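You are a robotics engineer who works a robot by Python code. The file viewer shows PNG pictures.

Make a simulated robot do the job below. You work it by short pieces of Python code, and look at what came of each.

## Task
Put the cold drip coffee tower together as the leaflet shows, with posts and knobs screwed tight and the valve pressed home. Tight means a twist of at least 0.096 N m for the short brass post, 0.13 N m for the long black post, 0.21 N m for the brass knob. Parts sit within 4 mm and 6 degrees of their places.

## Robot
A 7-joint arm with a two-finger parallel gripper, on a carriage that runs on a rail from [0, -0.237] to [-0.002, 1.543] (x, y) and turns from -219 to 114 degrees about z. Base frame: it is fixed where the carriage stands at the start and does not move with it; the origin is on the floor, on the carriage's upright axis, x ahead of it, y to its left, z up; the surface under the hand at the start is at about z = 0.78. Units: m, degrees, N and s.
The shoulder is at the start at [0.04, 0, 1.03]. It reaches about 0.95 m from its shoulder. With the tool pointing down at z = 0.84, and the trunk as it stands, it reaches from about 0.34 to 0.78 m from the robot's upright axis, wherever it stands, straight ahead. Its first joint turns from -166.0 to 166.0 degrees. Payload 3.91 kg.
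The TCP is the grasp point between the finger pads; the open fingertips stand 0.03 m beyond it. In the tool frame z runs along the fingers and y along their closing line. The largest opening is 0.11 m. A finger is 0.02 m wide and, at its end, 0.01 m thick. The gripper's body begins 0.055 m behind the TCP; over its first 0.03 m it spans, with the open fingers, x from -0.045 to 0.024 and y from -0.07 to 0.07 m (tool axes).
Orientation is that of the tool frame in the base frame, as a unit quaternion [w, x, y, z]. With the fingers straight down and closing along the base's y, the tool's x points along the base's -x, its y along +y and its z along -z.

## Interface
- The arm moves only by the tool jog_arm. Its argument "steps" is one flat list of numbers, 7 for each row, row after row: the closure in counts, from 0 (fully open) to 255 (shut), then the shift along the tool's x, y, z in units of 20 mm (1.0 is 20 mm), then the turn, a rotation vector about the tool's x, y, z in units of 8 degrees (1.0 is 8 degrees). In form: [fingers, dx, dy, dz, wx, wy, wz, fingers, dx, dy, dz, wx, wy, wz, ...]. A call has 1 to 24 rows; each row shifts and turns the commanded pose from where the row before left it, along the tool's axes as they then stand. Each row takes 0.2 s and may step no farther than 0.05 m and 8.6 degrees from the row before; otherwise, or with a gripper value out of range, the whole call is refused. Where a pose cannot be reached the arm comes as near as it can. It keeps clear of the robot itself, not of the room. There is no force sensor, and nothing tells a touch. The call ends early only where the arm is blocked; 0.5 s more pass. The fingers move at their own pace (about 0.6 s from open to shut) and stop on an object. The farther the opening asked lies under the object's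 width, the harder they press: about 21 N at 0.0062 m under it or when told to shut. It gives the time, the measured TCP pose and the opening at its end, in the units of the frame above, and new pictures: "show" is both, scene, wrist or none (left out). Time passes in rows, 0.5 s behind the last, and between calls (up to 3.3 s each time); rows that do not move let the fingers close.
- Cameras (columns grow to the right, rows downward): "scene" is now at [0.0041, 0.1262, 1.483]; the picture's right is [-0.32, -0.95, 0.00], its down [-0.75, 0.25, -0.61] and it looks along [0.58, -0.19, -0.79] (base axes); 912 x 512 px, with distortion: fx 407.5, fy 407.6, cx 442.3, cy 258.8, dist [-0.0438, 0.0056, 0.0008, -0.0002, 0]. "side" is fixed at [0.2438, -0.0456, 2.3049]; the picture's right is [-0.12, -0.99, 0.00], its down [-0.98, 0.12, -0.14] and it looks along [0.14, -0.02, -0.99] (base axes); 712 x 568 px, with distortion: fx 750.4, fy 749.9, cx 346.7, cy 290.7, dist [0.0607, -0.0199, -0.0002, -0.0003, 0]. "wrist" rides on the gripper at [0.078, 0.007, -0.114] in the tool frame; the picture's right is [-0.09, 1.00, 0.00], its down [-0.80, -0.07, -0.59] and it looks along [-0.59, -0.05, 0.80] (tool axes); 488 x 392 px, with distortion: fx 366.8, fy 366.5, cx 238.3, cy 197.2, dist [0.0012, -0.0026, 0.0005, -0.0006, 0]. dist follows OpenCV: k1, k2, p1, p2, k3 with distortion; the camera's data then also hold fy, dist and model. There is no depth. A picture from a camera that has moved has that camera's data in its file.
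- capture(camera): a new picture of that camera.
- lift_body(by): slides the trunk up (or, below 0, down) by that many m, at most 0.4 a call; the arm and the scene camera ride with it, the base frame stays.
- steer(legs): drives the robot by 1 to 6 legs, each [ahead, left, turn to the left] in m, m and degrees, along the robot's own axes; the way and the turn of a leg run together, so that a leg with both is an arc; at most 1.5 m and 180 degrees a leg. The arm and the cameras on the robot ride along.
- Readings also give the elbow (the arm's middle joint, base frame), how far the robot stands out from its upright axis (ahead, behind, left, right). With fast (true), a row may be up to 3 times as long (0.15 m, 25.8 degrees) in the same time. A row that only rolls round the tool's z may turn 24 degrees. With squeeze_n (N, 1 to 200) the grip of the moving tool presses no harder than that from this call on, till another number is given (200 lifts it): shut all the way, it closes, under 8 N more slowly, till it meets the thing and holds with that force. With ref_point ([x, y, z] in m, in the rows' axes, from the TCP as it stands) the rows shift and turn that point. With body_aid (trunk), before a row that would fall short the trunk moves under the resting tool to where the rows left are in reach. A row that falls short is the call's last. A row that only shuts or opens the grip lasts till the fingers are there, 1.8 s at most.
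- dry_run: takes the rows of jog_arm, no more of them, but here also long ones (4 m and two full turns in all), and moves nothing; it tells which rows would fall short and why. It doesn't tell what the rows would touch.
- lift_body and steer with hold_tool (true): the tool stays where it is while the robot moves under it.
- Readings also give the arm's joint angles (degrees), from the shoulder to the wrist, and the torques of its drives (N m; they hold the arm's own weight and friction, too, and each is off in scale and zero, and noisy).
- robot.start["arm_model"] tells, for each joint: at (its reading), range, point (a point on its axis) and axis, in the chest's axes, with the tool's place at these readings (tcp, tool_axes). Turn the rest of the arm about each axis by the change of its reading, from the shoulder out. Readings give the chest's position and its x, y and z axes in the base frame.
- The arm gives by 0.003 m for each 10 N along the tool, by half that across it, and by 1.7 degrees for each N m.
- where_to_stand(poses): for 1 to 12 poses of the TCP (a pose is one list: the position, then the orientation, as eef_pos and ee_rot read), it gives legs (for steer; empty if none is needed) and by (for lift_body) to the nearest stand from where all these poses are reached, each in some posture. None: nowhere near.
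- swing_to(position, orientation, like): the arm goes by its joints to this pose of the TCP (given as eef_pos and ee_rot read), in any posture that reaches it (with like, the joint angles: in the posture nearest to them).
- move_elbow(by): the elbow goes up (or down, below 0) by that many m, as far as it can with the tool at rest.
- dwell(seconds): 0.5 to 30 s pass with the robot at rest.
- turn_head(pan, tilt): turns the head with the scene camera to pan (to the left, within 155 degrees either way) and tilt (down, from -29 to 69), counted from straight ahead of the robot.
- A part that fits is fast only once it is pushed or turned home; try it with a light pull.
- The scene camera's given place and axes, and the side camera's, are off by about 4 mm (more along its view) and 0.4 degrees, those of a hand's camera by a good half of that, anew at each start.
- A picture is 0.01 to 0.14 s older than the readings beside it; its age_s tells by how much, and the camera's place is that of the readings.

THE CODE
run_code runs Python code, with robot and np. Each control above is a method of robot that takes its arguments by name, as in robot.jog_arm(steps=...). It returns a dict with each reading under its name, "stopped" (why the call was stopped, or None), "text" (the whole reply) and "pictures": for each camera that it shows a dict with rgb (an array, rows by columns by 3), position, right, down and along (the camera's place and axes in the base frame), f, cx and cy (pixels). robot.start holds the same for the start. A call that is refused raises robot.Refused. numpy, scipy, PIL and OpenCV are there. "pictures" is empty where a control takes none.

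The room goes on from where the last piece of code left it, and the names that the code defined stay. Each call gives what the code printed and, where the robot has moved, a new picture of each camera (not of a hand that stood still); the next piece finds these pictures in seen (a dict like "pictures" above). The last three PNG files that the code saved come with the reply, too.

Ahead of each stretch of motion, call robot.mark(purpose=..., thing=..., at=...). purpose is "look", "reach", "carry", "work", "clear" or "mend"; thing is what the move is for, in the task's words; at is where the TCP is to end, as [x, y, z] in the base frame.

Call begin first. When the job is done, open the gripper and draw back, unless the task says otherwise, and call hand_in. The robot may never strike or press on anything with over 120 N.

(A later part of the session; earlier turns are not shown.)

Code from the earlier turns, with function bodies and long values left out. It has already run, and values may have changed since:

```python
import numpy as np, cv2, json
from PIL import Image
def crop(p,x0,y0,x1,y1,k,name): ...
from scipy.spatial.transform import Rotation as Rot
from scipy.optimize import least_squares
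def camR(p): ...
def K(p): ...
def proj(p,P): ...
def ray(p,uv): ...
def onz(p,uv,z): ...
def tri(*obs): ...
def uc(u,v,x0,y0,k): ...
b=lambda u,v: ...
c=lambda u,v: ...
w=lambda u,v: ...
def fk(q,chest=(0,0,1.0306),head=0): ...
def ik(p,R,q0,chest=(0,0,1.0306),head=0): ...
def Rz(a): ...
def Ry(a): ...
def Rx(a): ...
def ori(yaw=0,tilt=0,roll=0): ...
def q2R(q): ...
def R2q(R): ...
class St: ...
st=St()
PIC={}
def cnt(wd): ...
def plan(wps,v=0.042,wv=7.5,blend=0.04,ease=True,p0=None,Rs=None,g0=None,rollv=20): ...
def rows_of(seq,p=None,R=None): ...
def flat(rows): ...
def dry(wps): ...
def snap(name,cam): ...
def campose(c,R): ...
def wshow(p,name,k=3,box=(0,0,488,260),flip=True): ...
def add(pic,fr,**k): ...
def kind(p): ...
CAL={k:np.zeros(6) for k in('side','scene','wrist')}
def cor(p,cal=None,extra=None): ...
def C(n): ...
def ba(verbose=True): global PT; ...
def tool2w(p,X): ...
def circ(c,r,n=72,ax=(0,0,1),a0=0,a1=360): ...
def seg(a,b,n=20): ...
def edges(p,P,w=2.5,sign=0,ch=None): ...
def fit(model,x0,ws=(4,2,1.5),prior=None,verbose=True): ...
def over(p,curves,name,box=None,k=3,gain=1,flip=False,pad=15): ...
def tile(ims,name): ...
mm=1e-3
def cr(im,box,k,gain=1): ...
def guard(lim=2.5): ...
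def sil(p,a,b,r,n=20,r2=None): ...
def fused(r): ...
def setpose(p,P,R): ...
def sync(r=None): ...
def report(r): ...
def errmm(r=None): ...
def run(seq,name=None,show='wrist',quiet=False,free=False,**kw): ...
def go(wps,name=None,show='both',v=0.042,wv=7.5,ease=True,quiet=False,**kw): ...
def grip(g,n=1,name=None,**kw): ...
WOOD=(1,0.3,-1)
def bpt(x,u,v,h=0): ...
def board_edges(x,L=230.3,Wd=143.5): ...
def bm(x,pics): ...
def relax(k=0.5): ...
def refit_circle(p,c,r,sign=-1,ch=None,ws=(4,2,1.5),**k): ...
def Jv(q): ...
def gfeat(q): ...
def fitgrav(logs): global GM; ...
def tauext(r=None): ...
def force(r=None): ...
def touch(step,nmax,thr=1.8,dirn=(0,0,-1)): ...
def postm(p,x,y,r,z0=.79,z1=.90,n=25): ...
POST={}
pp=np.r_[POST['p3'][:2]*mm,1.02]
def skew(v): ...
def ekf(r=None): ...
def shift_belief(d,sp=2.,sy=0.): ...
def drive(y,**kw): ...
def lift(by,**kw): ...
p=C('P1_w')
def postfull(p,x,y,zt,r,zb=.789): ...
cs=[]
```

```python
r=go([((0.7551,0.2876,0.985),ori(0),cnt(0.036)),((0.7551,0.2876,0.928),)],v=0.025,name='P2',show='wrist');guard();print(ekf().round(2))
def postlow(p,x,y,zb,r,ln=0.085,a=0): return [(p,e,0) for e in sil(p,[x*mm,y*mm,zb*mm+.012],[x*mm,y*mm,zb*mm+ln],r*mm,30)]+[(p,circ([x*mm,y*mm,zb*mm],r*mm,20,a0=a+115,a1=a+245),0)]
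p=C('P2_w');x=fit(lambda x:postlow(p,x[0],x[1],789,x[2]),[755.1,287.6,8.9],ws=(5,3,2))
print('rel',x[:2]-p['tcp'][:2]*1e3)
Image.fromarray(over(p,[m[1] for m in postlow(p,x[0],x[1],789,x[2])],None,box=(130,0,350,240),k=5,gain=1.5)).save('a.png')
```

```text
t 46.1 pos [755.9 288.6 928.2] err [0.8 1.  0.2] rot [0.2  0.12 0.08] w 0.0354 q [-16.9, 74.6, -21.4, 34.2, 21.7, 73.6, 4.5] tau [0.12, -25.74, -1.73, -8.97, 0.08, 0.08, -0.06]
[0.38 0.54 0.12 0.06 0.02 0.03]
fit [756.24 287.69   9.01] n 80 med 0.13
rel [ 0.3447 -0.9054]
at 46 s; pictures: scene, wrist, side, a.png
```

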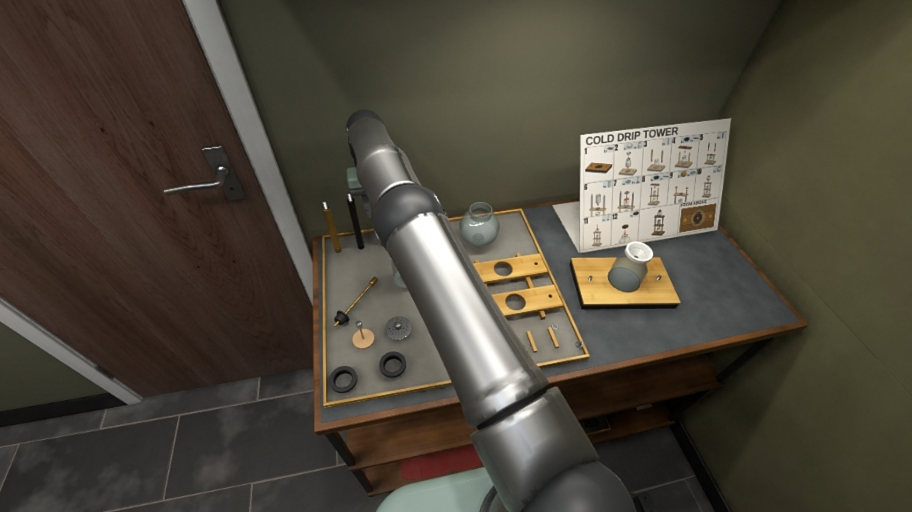

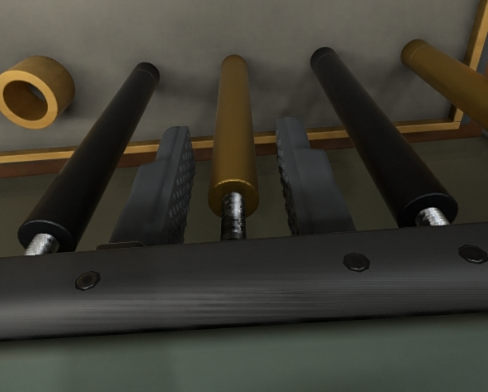

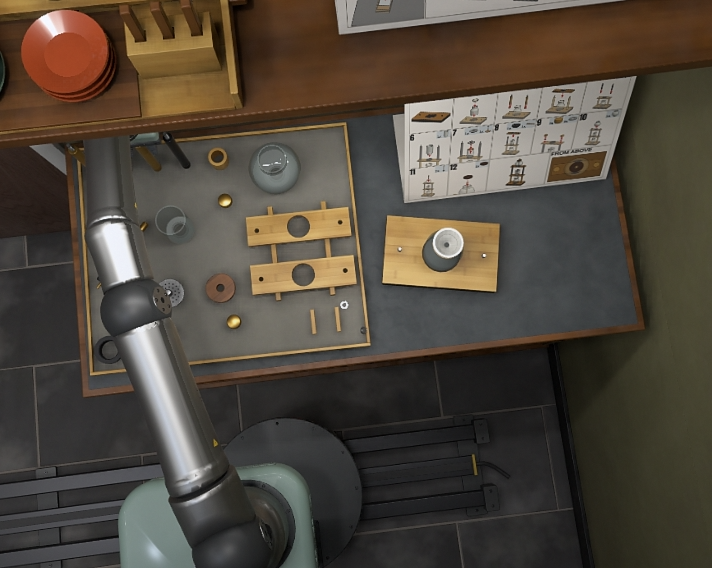

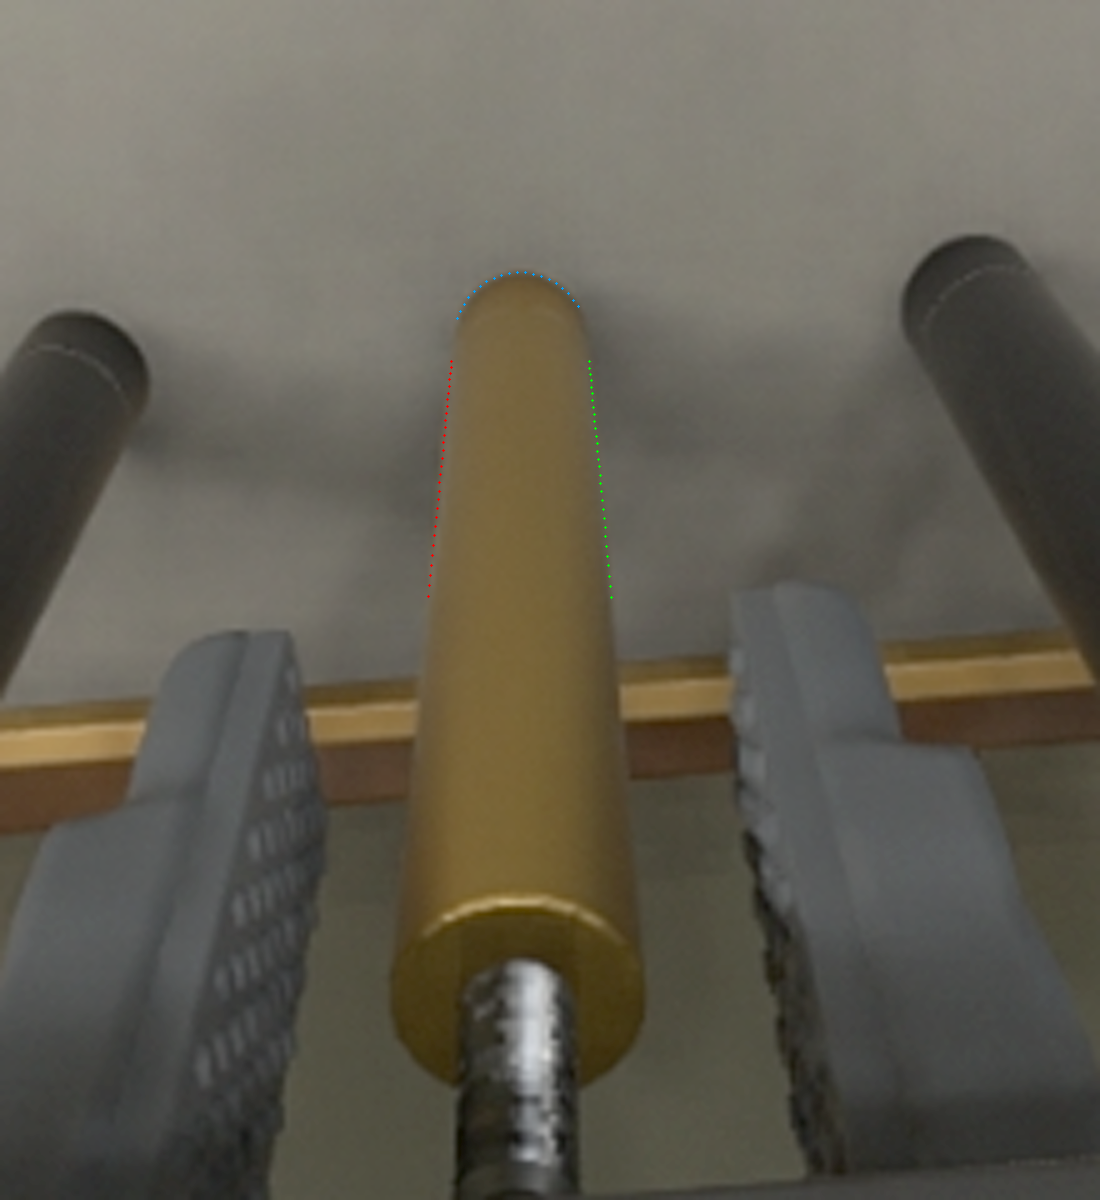

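```python
r=grip(255,name='P3',squeeze_n=12);assert 0.015<r['width']<0.02
def intool(p):
    q=dict(p);R=p['Rt'];q['position']=R.T@(p['position']-p['tcp'])
    for k in('right','down','along'): q[k]=R.T@p[k]
    return q
def heldm(q,x,r=9.0,z0=45):
    # x: bottom x,y,z (tool frame, mm), x,y at z=0
    a=np.array(x[:3])*mm;b=np.array([x[3],x[4],0])*mm;ax=(a-b)/np.linalg.norm(a-b)
    return [(q,e,0) for e in sil(q,a-ax*.012,b+ax*z0*mm,r*mm,30)]+[(q,circ(a,r*mm,24,ax=ax,a0=-65,a1=65),0)]
q=intool(C('P3_w'))
xh=fit(lambda x:heldm(q,x),[0,0,139,0,0],prior=[5,5,.01,.5,2],ws=(5,3,2))
XB=np.array([503.2,-269.9,806.9,-11.25])
sR=bpt(XB,0,-85.1,11);print(sR)
robot.mark(purpose='carry',thing='short brass post',at=[sR[0],sR[1],0.946])
r=go([((0.755,0.288,0.965),None,None,0.025),((0.70,0.27,1.075),),((0.58,0.0,1.085),ori(45)),((0.49,-0.335,1.08),ori(95)),((sR[0],sR[1],1.04),ori(98)),((sR[0],sR[1],0.965),None,None,0.03)],name='P4');print(ekf().round(2),force().round(2))
Image.fromarray(cr(PIC['P4_w'],(100,0,380,170),5,1.2)).save('a.png')
```

```text
t 47.3 pos [756.  288.9 927.9] err [ 0.5  0.8 -0.2] rot [0.08 0.1  0.1 ] w 0.0177 q [-17.0, 74.7, -21.4, 34.1, 21.7, 73.6, 4.5] tau [-0.17, -25.61, -1.57, -8.83, 0.15, -0.07, -0.06]
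fit [ -0.56  -0.88 139.    -0.32  -0.76] n 89 med 0.12
[ 0.4866 -0.3534  0.8179]
t 53.1 pos [ 489.  -354.3  962.4] err [ 2.4 -1.  -2.6] rot [ 0.23 -0.01 -0.11] w 0.0177 q [43.7, 57.9, -9.5, 61.1, 9.3, 61.8, -151.2] tau [0.1, -24.01, -0.74, -8.77, 0.16, -0.18, -0.11]
[ 2.22 -0.9  -2.09  0.12 -0.03  0.17] [-0.87  0.93  0.28 -0.06 -0.04 -0.02]
at 53 s; pictures: scene, wrist, side, a.png
```

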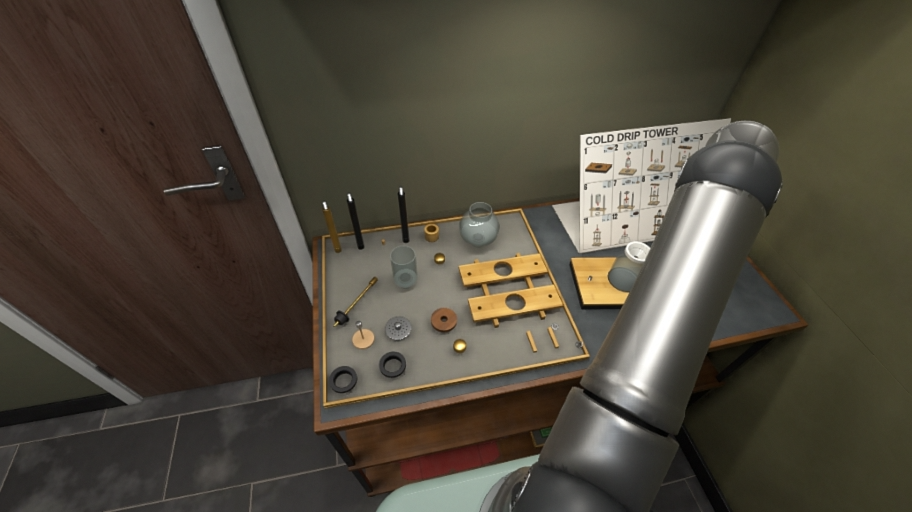

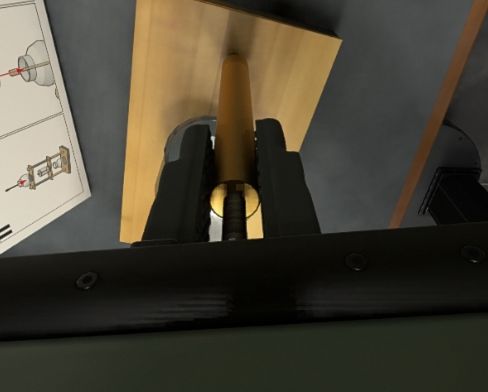

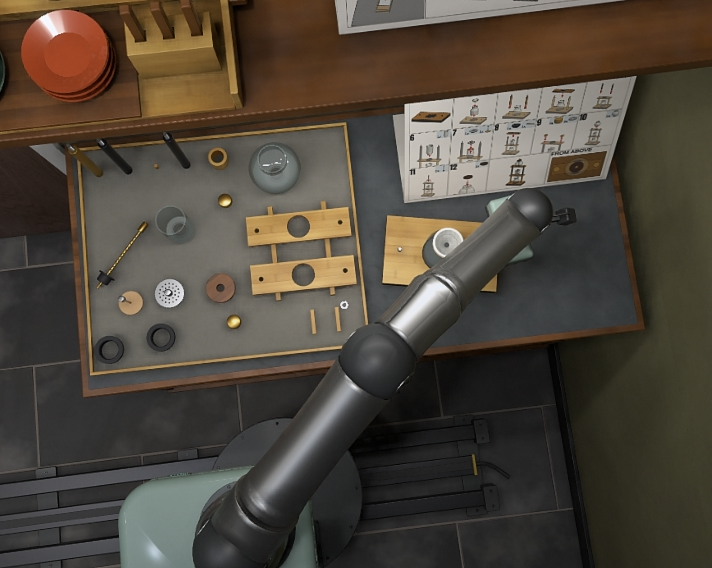

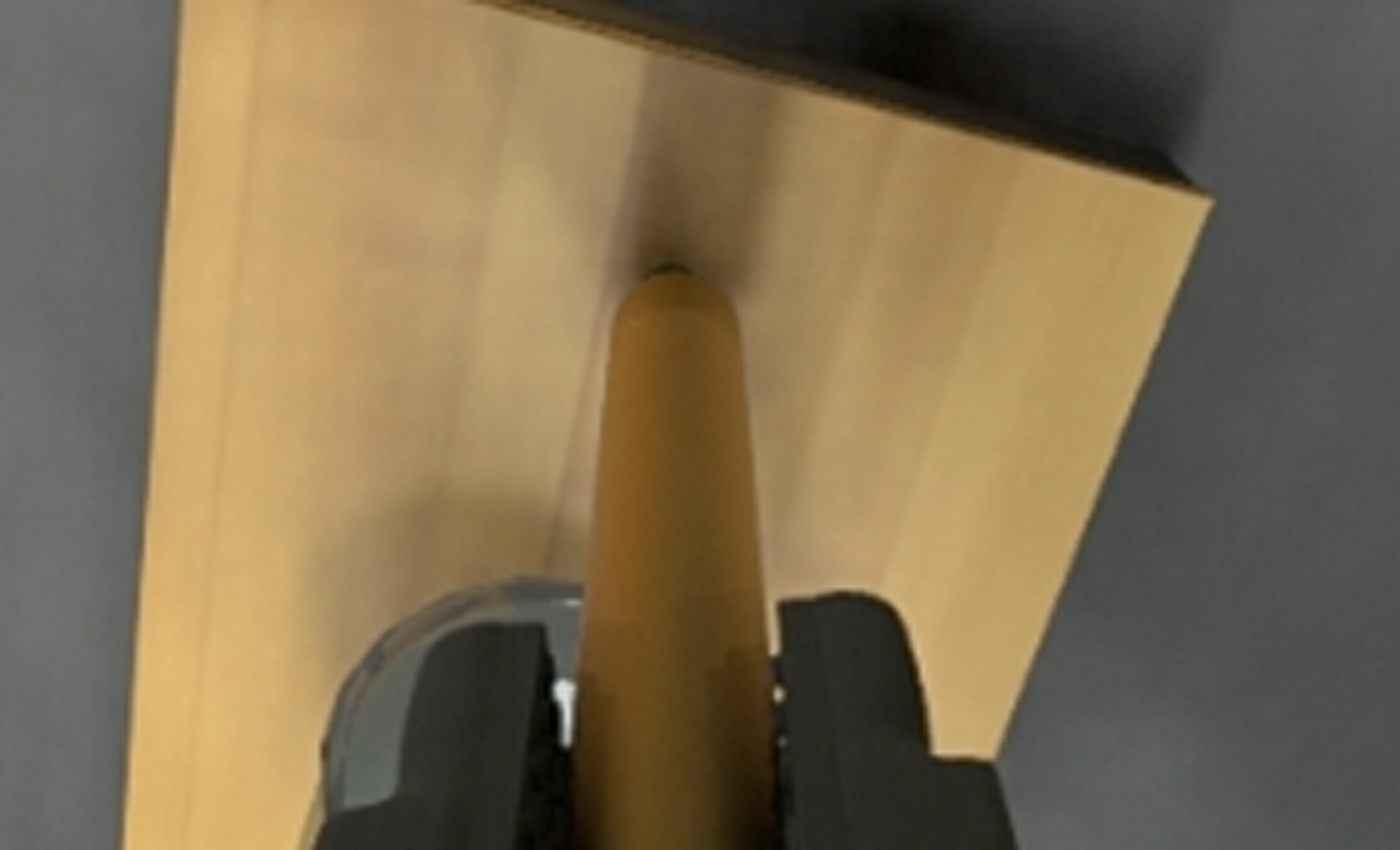

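```python
p=C('P4_w');LW=(229.76,139.98)
def be(x,p,parts):
    h,l=LW[1]/2,LW[0]/2;o=[]
    for nm,a,b in parts:
        if nm=='far': e=seg(bpt(x,h,a),bpt(x,h,b),30)
        if nm=='near': e=seg(bpt(x,-h,a),bpt(x,-h,b),30)
        if nm=='left': e=seg(bpt(x,a,l),bpt(x,b,l),30)
        if nm=='right': e=seg(bpt(x,a,-l),bpt(x,b,-l),30)
        o.append((p,e,0,WOOD))
    return o
parts=[('far',-110,100),('near',-111,-20),('right',-66,30)]
x4=fit(lambda x:be(x,p,parts)+[(p,circ(x[:3]*mm,38.7*mm,20,a0=-70,a1=-10),1,WOOD)],XB,ws=(4,2,1.5,1))
x4b=fit(lambda x:be(np.r_[x[:2],XB[2],x[2]],p,parts),XB[[0,1,3]],ws=(4,2,1.5,1))
q=intool(p);xh=fit(lambda x:heldm(q,x),xh,prior=[5,5,.01,.1,2],ws=(3,2,1.5))
foot=tool2w(p,xh[:3]*mm);s4=bpt(x4,0,-85.1,0)
print('foot',foot*1e3,'stud',s4*1e3,bpt(np.r_[x4b[:2],XB[2],x4b[2]],0,-85.1,0)*1e3)
over(p,[m[1] for m in be(x4,p,parts)]+[circ(s4,.004,16),circ(foot,.009,24),circ(x4[:3]*mm,38.7*mm)],'a.png',box=(120,0,350,130),k=7,gain=1.3)
```

```text
fit [ 503.9  -273.37  821.4   -11.28] n 61 med 0.11
fit [ 513.12 -273.62  -12.16] n 28 med 0.26
fit [ -0.69  -0.65 139.    -0.38  -0.67] n 86 med 0.13
foot [ 489.5921 -352.9929  823.4469] stud [ 487.2484 -356.8243  821.3952] [ 495.1901 -356.8072  806.9   ]
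a.png box (120, 0, 350, 130) k 7
at 53 s; pictures: a.png
```

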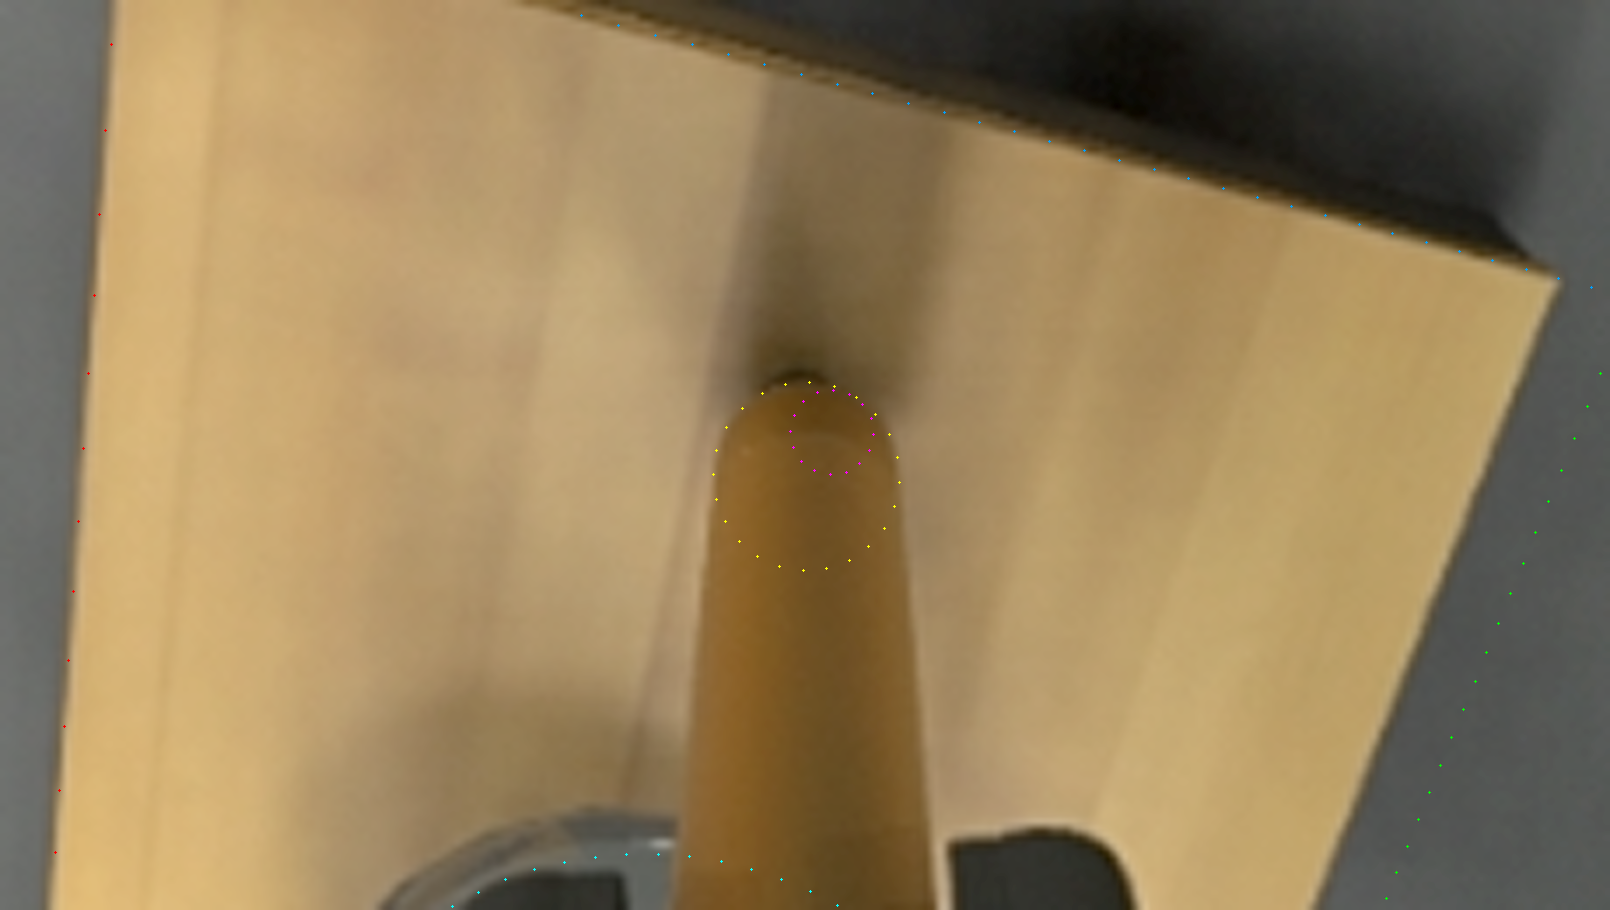

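```python
c3=onz(p,uc(1559,279,120,0,7),.8069)*1e3;print(c3,bpt(XB,-70,-114.9)*1e3)
x0=XB.copy();x0[:2]+=(c3-bpt(XB,-70,-114.9)*1e3)[:2]
x4=fit(lambda x:be(x,p,parts),x0,ws=(3,2,1.5,1))
x4b=fit(lambda x:be(np.r_[x[:2],XB[2],x[2]],p,parts),x0[[0,1,3]],ws=(3,2,1.5,1))
s4=bpt(x4,0,-85.1,0);print('foot',foot*1e3,'stud',s4*1e3,bpt(np.r_[x4b[:2],XB[2],x4b[2]],0,-85.1,0)*1e3)
over(p,[m[1] for m in be(x4,p,parts)]+[circ(s4,.004,16),circ(foot,.009,24),circ(x4[:3]*mm,38.7*mm)],'a.png',box=(120,0,350,130),k=7,gain=1.3)
```

```text
[ 415.7516 -370.415   806.9   ] [ 412.1292 -368.9359  806.9   ]
fit [ 507.14 -271.65  807.12  -11.31] n 77 med 0.05
fit [ 507.16 -271.64  -11.35] n 77 med 0.11
foot [ 489.5921 -352.9929  823.4469] stud [ 490.4503 -355.0938  807.122 ] [ 490.4185 -355.0736  806.9   ]
a.png box (120, 0, 350, 130) k 7
at 53 s; pictures: a.png
```

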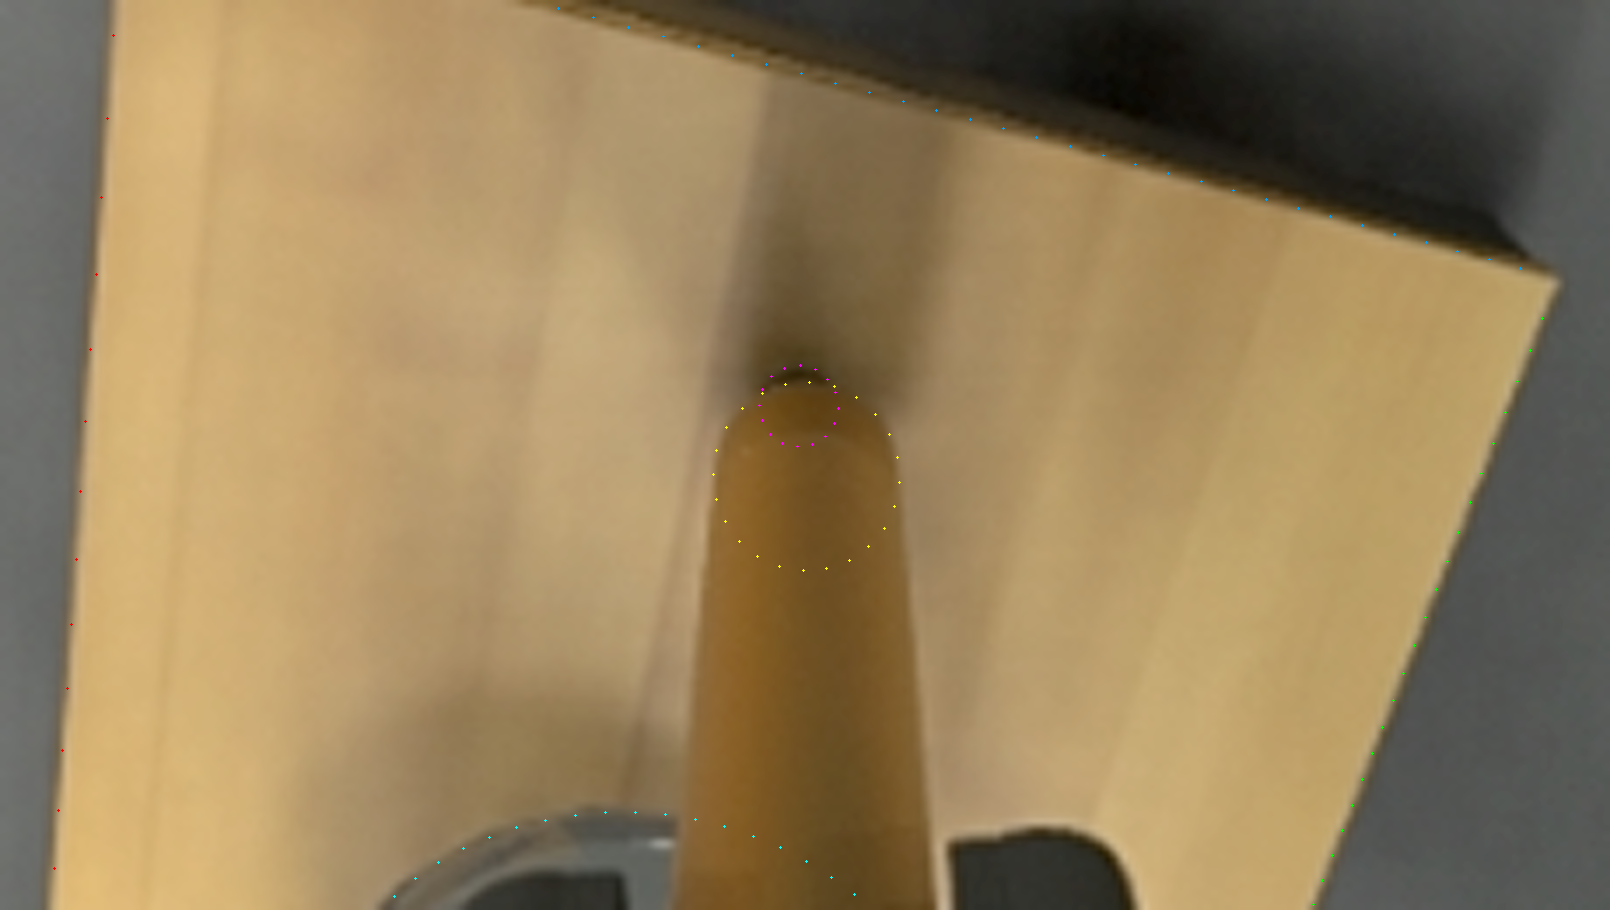

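```python
EOB=[]  # (pic, curve fn of board params, edge pts, normals, ok)
def add_board(n,parts,x0,extra=True):
    p=C(n);x=fit(lambda x:be(x,p,parts),x0,ws=(4,3,2,1.5),prior=[20,20,1,.2])
    for pa in parts:
        m=be(x,p,[pa])[0];e=edges(p,m[1],1.2,0,WOOD);res=np.sum((proj(p,m[1])-e[0])*e[1],1);ok=e[2]&(np.abs(res)<.5)
        EOB.append((n,pa,e[0],e[1],ok))
    return x
full=[('far',-105,110),('left',-60,66),('right',-60,66),('near',-110,110)]
for n in('B1_w','C6_w','C7_w','F4_w','F5_w','F6_w','G0_w'): add_board(n,full,XB)
add_board('P4_w',parts,x4)
HOB=[]
for n in('P3_w','P4_w'):
    q=intool(C(n));xx=fit(lambda x:heldm(q,x),xh,prior=[5,5,.01,.1,2],verbose=False)
    HOB.append((n,[edges(*m[:2],1.5) for m in heldm(q,xx)]))
CALW0=CAL['wrist'].copy()
def calib(zprior=(807,.8)):
    pics=sorted({e[0] for e in EOB})
    def f(x):
        cal=dict(CAL,wrist=x[:6]);B=x[6:10];hx=x[10:12];E=x[12:].reshape(-1,6);out=[]
        P={n:cor(PIC[n],cal,E[i]) for i,n in enumerate(pics)}
        for n,pa,e,nn,ok in EOB: out.append(np.sum((proj(P[n],be(B,P[n],[pa])[0][1])-e)*nn,1)[ok]/.5)
        for n,es in HOB:
            q=intool(cor(PIC[n],cal))
            for m,e in zip(heldm(q,[hx[0],0,hx[1],hx[0],0]),es): out.append(np.sum((proj(q,m[1])-e[0])*e[1],1)[e[2]]/1.5)
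        return np.r_[np.concatenate(out),(x[:6]-[0,0,0,0,0,-.48])/[1.5,1.5,3,.2,.2,.13],(E/[.4,.4,.4,.07,.07,.07]).ravel(),(B[2]-zprior[0])/zprior[1],(hx[1]-139)/1.]
    r=least_squares(f,np.r_[CAL['wrist'],XB,0,139,np.zeros(6*len(pics))],loss='soft_l1',f_scale=2)
    sd=np.sqrt(np.diag(np.linalg.inv(r.jac.T@r.jac)))
    print('wrist',r.x[:6].round(2),sd[:6].round(2),'\nboard',r.x[6:10].round(2),sd[6:10].round(2),'held',r.x[10:12].round(2),sd[10:12].round(2))
    for n,e in zip(pics,r.x[12:].reshape(-1,6)): print('  ',n,e.round(2))
    return r.x
xx=calib()
```

```text
fit [ 503.55 -269.8   807.07  -11.24] n 88 med 0.01
fit [ 502.48 -269.3   806.65  -11.28] n 69 med 0.01
fit [ 502.8  -270.23  806.42  -11.32] n 70 med 0.02
fit [ 503.4  -270.12  806.85  -11.24] n 58 med 0.01
fit [ 503.38 -270.46  807.66  -11.19] n 63 med 0.11
fit [ 503.55 -269.59  807.54  -11.17] n 63 med 0.03
fit [ 503.27 -270.18  807.49  -11.22] n 70 med 0.01
fit [ 507.14 -271.68  807.13  -11.32] n 87 med 0.03
wrist [ 1.17  1.89  3.09  0.01 -0.1  -0.44] [0.36 0.62 0.64 0.07 0.11 0.11] 
board [ 505.71 -269.32  806.68  -11.2 ] [0.4  0.24 0.72 0.15] held [ -3.09 139.51] [0.51 0.97]
   B1_w [-0.08 -0.02 -0.24 -0.02  0.02  0.02]
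   C6_w [-0.32  0.29  0.35  0.06  0.04  0.03]
   C7_w [ 0.25  0.33 -0.01  0.03 -0.03  0.04]
   F4_w [ 0.06  0.11 -0.37  0.   -0.01 -0.01]
   F5_w [ 0.25 -0.3   0.2  -0.02 -0.03 -0.04]
   F6_w [-0.18 -0.22  0.09 -0.04  0.05 -0.01]
   G0_w [ 0.09 -0.1   0.14 -0.01 -0.01 -0.02]
   P4_w [ 0.14 -0.02 -0.07 -0.   -0.04  0.02]
at 53 s; pictures: none, as the robot has not moved
```

```python
CAL['wrist']=xx[:6].copy();XB=xx[6:10].copy()
p=C('P4_w');x4=fit(lambda x:be(x,p,parts),XB,ws=(3,2,1.5,1))
q=intool(p);xh=fit(lambda x:heldm(q,x),[-3,0,139.4,-3,0],prior=[5,5,.01,.1,2],ws=(3,2,1.5))
foot=tool2w(p,xh[:3]*mm);s4=bpt(x4,0,-85.1,11);d=s4-foot;print(d*1e3)
d[2]=0
r=go([(st.p+d+[0,0,-0.002],),(st.p+d+[0,0,-0.006],)],v=0.004);print(force().round(2))
touch(2.0,6)
def wsnap(n):
    r=robot.capture(camera='wrist');p=r['pictures']['wrist'];setpose(p,*fused(dict(st.last,pictures={'wrist':p})));PIC[n]=p;return C(n)
p=wsnap('P5_w');x5=fit(lambda x:be(x,p,parts),XB,ws=(3,2,1.5,1))
q=intool(p);xh5=fit(lambda x:heldm(q,x),xh,prior=[5,5,.01,.1,2],ws=(3,2,1.5))
print('foot-stud',(tool2w(p,xh5[:3]*mm)-bpt(x5,0,-85.1,0))*1e3)
```

```text
fit [ 506.09 -269.28  806.57  -11.27] n 77 med 0.05
fit [ -3.11   0.04 139.4   -3.04   0.02] n 86 med 0.13
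[ 0.8834 -2.0487 -5.4844]
t 54.0 pos [ 488.7 -355.5  955.4] err [-1.   0.8 -1.5] rot [ 0.1   0.07 -0.33] w 0.0177 q [43.9, 58.8, -9.4, 60.5, 9.3, 61.6, -151.1] tau [0.08, -24.9, -1.27, -9.15, 0.1, -0.09, -0.09]
[-0.5  1.1 -1.1 -0.1 -0.1 -0. ]
  z cmd 954.9 err [-0.3  0.4 -0.3] F [-0.66  0.07 -0.66  0.08 -0.08  0.02]
  z cmd 952.9 err [-0.1  0.5 -0.8] F [-0.8   0.89 -0.83 -0.01 -0.12  0.03]
  z cmd 950.9 err [-0.3  1.4 -0.1] F [-1.87  2.44  1.15 -0.27 -0.05  0.02]
  z cmd 948.9 err [-0.3  1.5  2. ] F [-1.15  1.06  3.44  0.1  -0.28  0.13]
fit [ 505.55 -268.65  806.64  -11.23] n 80 med 0.07
fit [ -2.18   0.2  139.4   -3.08  -0.06] n 81 med 0.11
foot-stud [-0.032  -0.0481  5.5456]
at 56 s; pictures: scene, wrist, side
```

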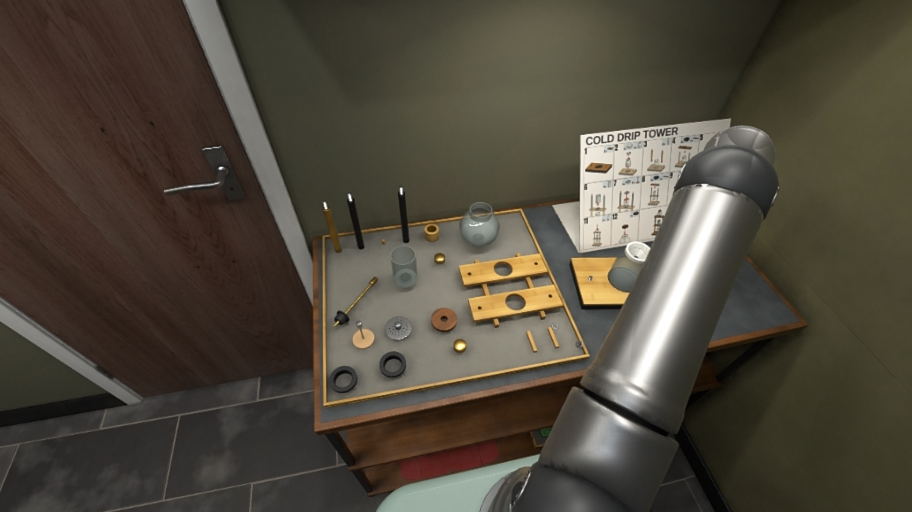

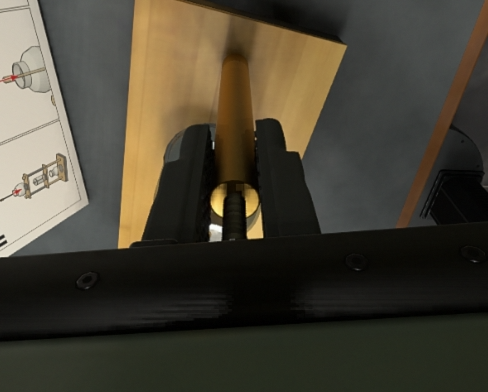

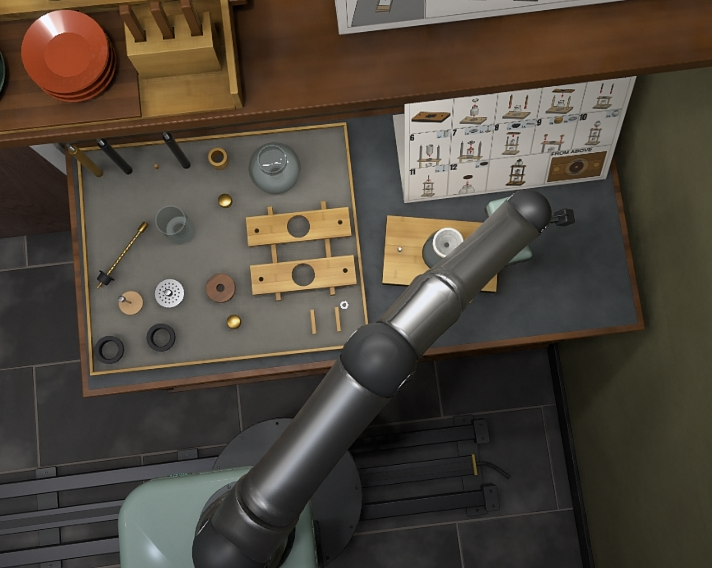

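```python
def turnseq(deg,dz,ref,g=None,step=18,p=None,R=None,dxy=(0,0),ease=True):
    p=st.p if p is None else p;R=st.R if R is None else R;g=st.g if g is None else g
    ref=np.array(ref,float);c=p+R@ref;n=max(1,int(np.ceil(abs(deg)/step)))
    us=[(k-.5)/n for k in range(1,n+1)]+[1.] if ease and n>2 else [k/n for k in range(1,n+1)]
    out=[]
    for u in us:
        R1=R@Rz(deg*u);out.append((c+np.array([dxy[0],dxy[1],dz])*u-R1@ref,R1,g))
    return out
def state(tag=''):
    r=st.last;P,Rm=fused(r);f=force();print(tag,'j7',r['joint angles'][6],'z',round(P[2]*1e3,1),'err',errmm().round(1),'yawerr',round(np.degrees(Rot.from_matrix(st.R.T@Rm).as_rotvec())[2],2),'F',f[:5].round(2),'t7',round(tauext()[6],2),'w',r['width']);return f
ref=np.array([-0.00305,0,0])
robot.mark(purpose='work',thing='short brass post',at=(st.p+[0,0,-0.005]).tolist())
for i in range(2):
    r=run(turnseq(80,-0.0005,ref,dxy=(0,0)),name=f'P6{i}',quiet=True);f=state()
    if np.abs(f[:2]).max()>6 or f[2]>9: break
```

```text
j7 -79.7 z 951.0 err [-0.3  0.9  2.6] yawerr -0.32 F [1.5  0.53 4.33 0.25 0.02] t7 -0.08 w 0.0175
 j7 -6.1 z 950.9 err [-0.5 -0.4  3. ] yawerr -0.09 F [ 1.69 -1.53  3.32  0.03 -0.19] t7 -0.03 w 0.0178
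at 59 s; pictures: scene, wrist, side
```

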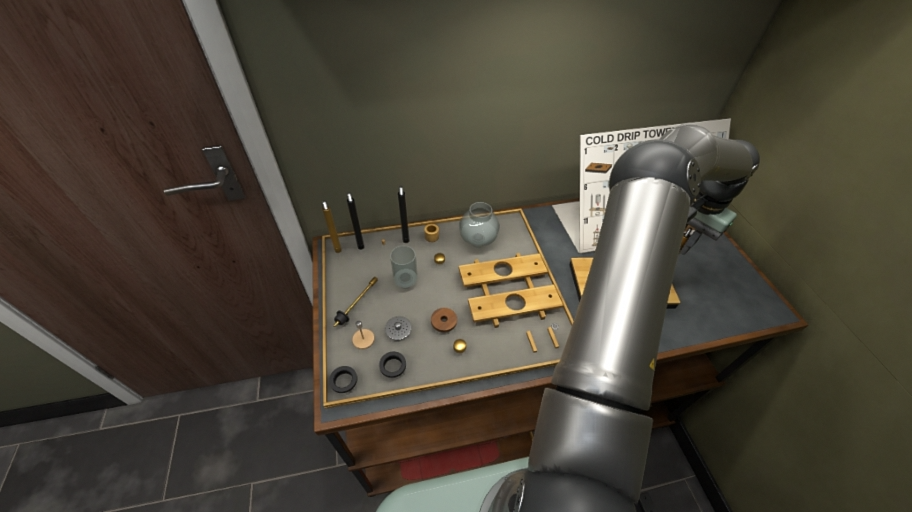

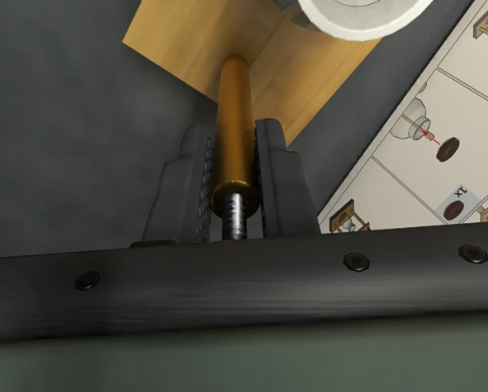

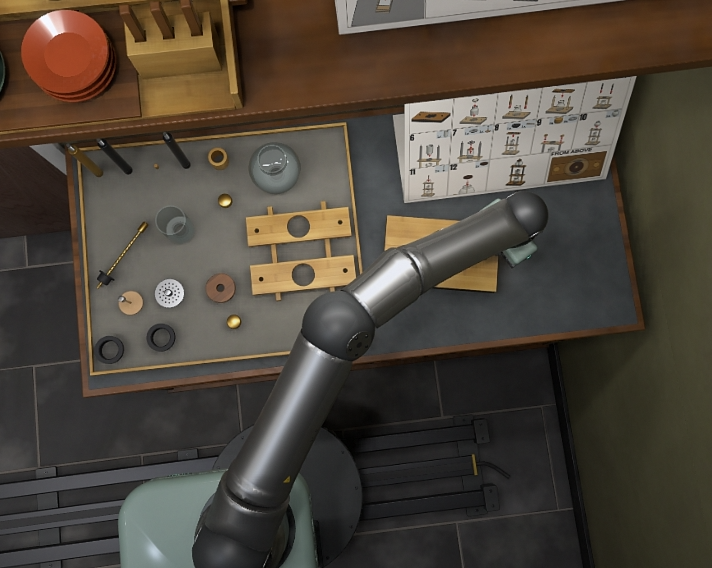

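```python
for i in range(2):
    r=run(turnseq(80,-0.0003,ref),name=f'P7{i}',quiet=True);f=state()
    if np.abs(f[:2]).max()>6 or f[2]>9: break
print([l for l in r['text'].split('\n') if 'allow' in l or 'joint ang' in l])
def vis(p,P):
    uv=proj(p,P);return (uv[:,0]>3)&(uv[:,0]<484)&(uv[:,1]>3)&(uv[:,1]<225)&((uv[:,1]<112)|(np.abs(uv[:,0]-236)>95))
def boardfit(n,x0=None,prior=[20,20,20,.2],ws=(4,3,2,1.5)):
    p=C(n);x0=XB if x0 is None else x0
    return fit(lambda x:be(x,p,[('far',-110,110),('left',-66,66),('right',-66,66),('near',-110,110)]),x0,ws=ws,prior=prior,verbose=False)
for n in('P5_w','P60_w','P61_w','P70_w','P71_w'):
    p=C(n);q=intool(p);x=fit(lambda x:heldm(q,x),xh,prior=[5,5,.01,.1,2],ws=(3,2,1.5),verbose=False)
    t=fit(lambda y:[(q,circ(np.r_[-3,0,y[0]]*mm,.0087,16,a0=-40,a1=40),0)],[-9],ws=(5,3,2),verbose=False)
    print(n,'board',boardfit(n).round(2),'tcp z',(p['tcp'][2]*1e3).round(1),'held',x.round(2),t.round(2))
```

```text
j7 69.4 z 951.1 err [-0.9  0.3  3.5] yawerr -0.32 F [-2.83 -0.4   4.67  0.1  -0.2 ] t7 -0.05 w 0.0174
 j7 146.6 z 950.5 err [-0.   0.9  3.2] yawerr -0.08 F [-3.01  2.    4.37  0.06 -0.01] t7 -0.04 w 0.0174
['joint angles: [22.5, 73.3, -62.1, 60.6, 61.0, 75.5, 146.6]', "joints allow a turn about the tool's z of: [30.0, -360.0]"]
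P5_w board [ 505.55 -268.68  806.68  -11.24] tcp z 951.6 held [ -2.18   0.2  139.4   -3.08  -0.06] [-10.89]
P60_w board [ 505.39 -268.72  807.2   -11.41] tcp z 951.0 held [ -2.21   0.24 139.4   -3.09   0.02] [-10.29]
P61_w board [ 506.47 -270.04  806.61  -11.88] tcp z 950.9 held [ -2.49  -0.04 139.4   -3.06  -0.06] [-11.46]
P70_w board [ 505.47 -269.94  807.12  -11.55] tcp z 951.1 held [ -3.36  -0.21 139.4   -3.08   0.01] [-11.5]
P71_w board [ 506.82 -269.6   806.95  -12.1 ] tcp z 950.5 held [ -3.39   0.33 139.4   -3.1    0.05] [-10.75]
at 62 s; pictures: scene, wrist, side
```

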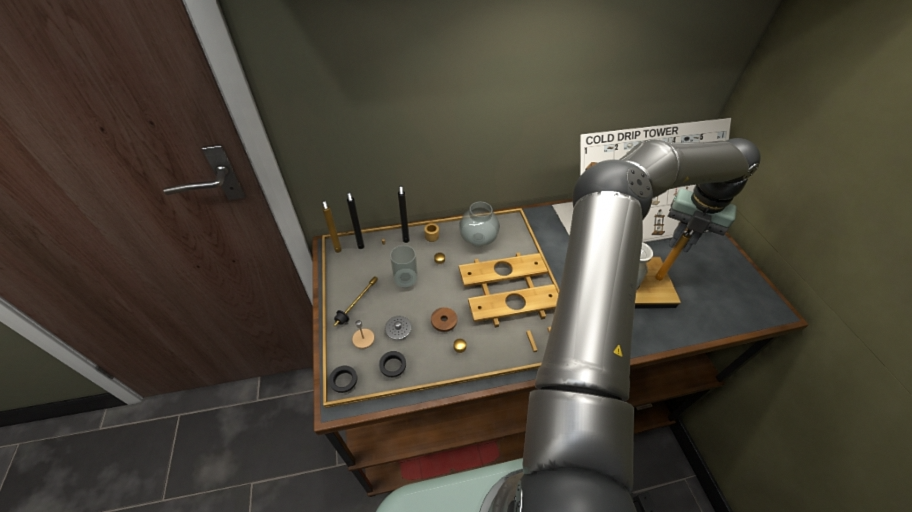

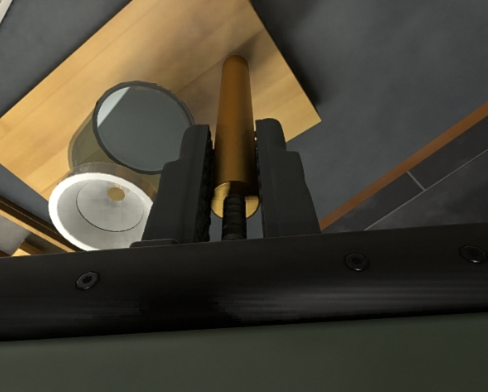

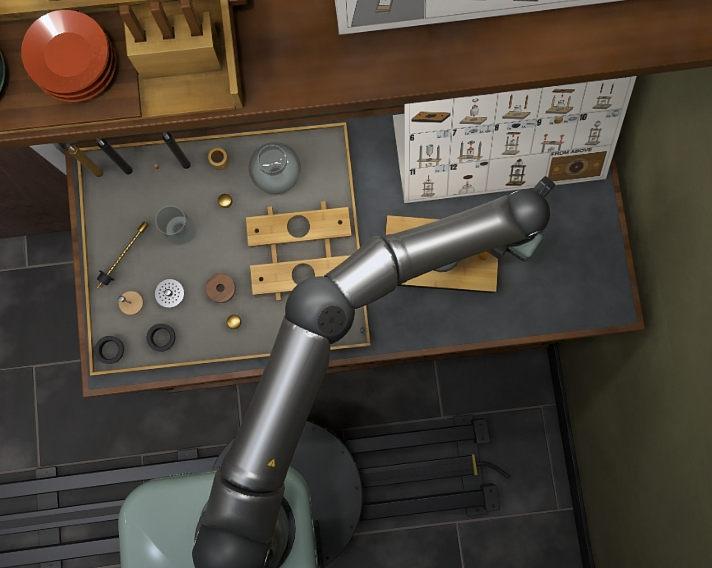

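```python
def sideboard(p=None,x0=None):
    p=cor(p or seen['side']);x0=XB if x0 is None else x0
    return fit(lambda x:be(np.r_[x[:2],806.7,x[2]],p,[('far',-110,110),('left',-66,66),('right',-66,66),('near',-110,110)]),[503.5,-270,x0[3]],ws=(2,1.5,1),verbose=False).round(2)
print(sideboard(PIC['S1']),sideboard(PIC['Sd']),sideboard())
print('axis',(st.p+st.R@ref)*1e3,bpt(XB,0,-85.1)*1e3, st.R[:,2])
tile([cr(PIC['Sd'],(375,205,510,300),5),cr(seen['side'],(375,205,510,300),5)],'a.png')
p=C('P71_w');x=boardfit('P71_w');over(p,[m[1] for m in be(x,p,[('far',-110,110),('left',-66,66),('right',-66,66),('near',-110,110)])],'b.png',box=(0,0,400,260),k=3)
```

```text
[ 503.89 -269.98  -11.12] [ 503.83 -269.97  -11.09] [ 503.81 -270.    -11.13]
axis [ 489.2633 -353.2933  947.3157] [ 489.1792 -352.7938  806.6817] [ 0.0006  0.0021 -1.    ]
b.png box (0, 0, 400, 260) k 3
at 62 s; pictures: a.png, b.png
```

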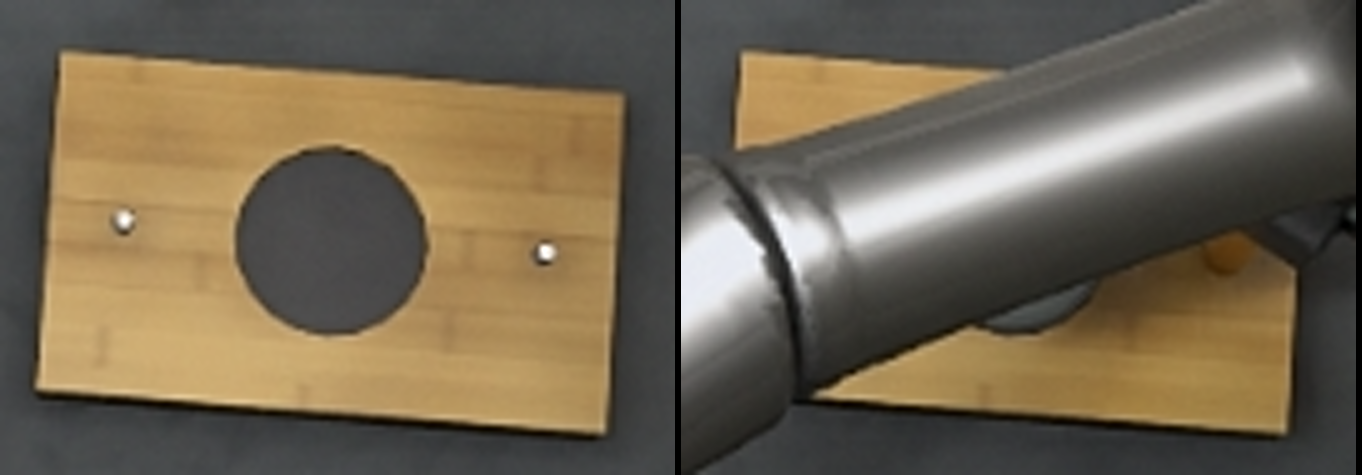

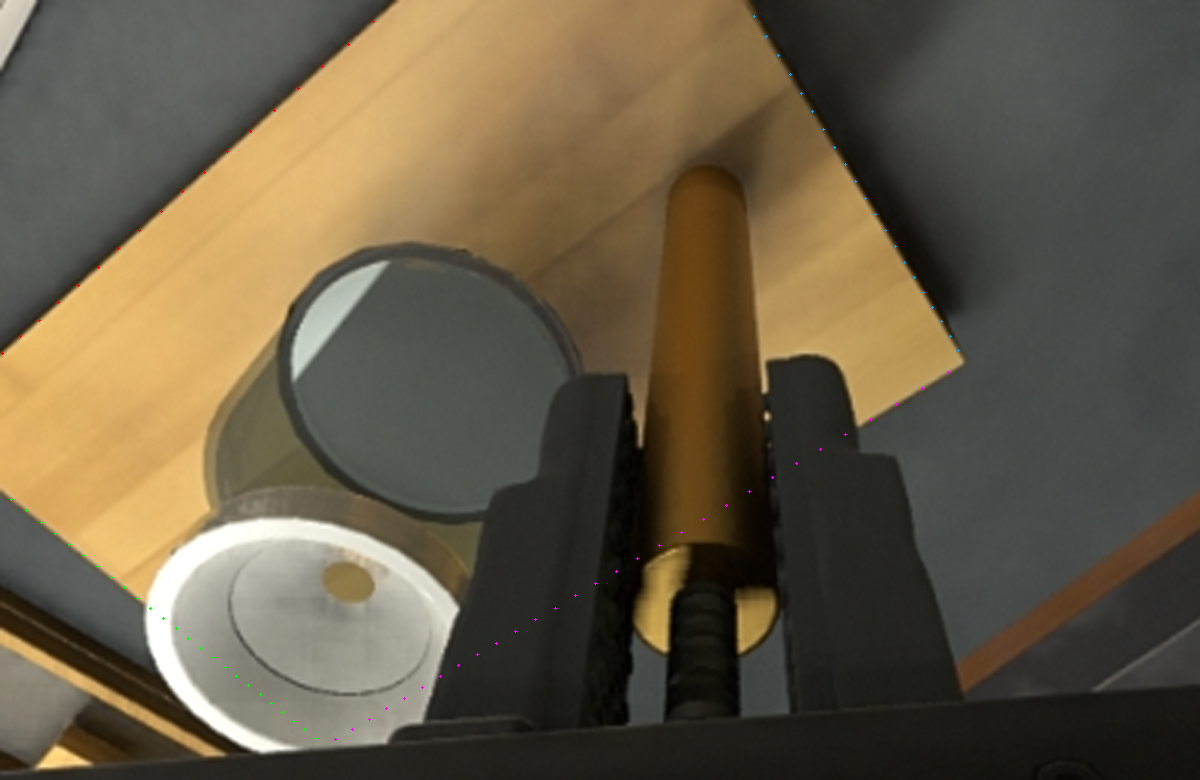

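```python
def wsnap(n):
    r=robot.capture(camera='wrist');p=r['pictures']['wrist']
    rr=r if 'joint angles' in r else dict(st.last,pictures={'wrist':p})
    if 'joint angles' in r: st.last=r
    setpose(p,*fused(rr));PIC[n]=p;return C(n)
def vertical(R):
    a=np.arctan2(-R[1,0],-R[0,0]);return ori(np.degrees(a))
def rewind(deg,axis,z,gopen=cnt(0.034),step=23):
    # open, then roll back about the part's axis, ending centred on it
    seq=[(st.p,st.R,gopen)];n=int(np.ceil(abs(deg)/step));p0=st.p;R0_=st.R;p1=np.r_[axis[:2],z]
    Rv=vertical(R0_);dv=Rot.from_matrix(R0_.T@Rv).as_rotvec()
    for u in [(k-.5)/n for k in range(1,n+1)]+[1.]:
        w=min(1,u*3);seq.append((p0+(p1-p0)*w,R0_@Rz(-deg*u),gopen))
    return seq
AXS=np.array([489.1,-353.1])*mm
r=run(rewind(335,AXS,0.9475),quiet=True);state('open')
p=wsnap('P8_w');print(list(st.last.keys())[:6],st.last['t']);print(boardfit('P8_w').round(2))
x=fit(lambda x:postlow(p,x[0],x[1],x[2],9,a=np.degrees(np.arctan2(-p['Rt'][1,0],-p['Rt'][0,0])))+[(p,e,0) for e in sil(p,[x[0]*mm,x[1]*mm,.9],[x[0]*mm,x[1]*mm,x[2]*mm+.14],.009)],[489.1,-353,811],ws=(4,3,2),prior=[5,5,1]);print('rel',x[:2]-p['tcp'][:2]*1e3)
```

```text
open j7 -165.6 z 947.2 err [-0.1  1.7 -0.3] yawerr -0.32 F [-0.3  -0.01 -0.17  0.05 -0.15] t7 -0.08 w 0.0337
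['stopped', 'text', 't', 'eef_pos', 'ee_rot', 'width'] 66.2
[ 504.56 -268.43  807.03  -11.11]
fit [ 488.2  -350.83  807.68] n 123 med 0.13
rel [-1.0149  0.4107]
at 66 s; pictures: scene, wrist, side
```

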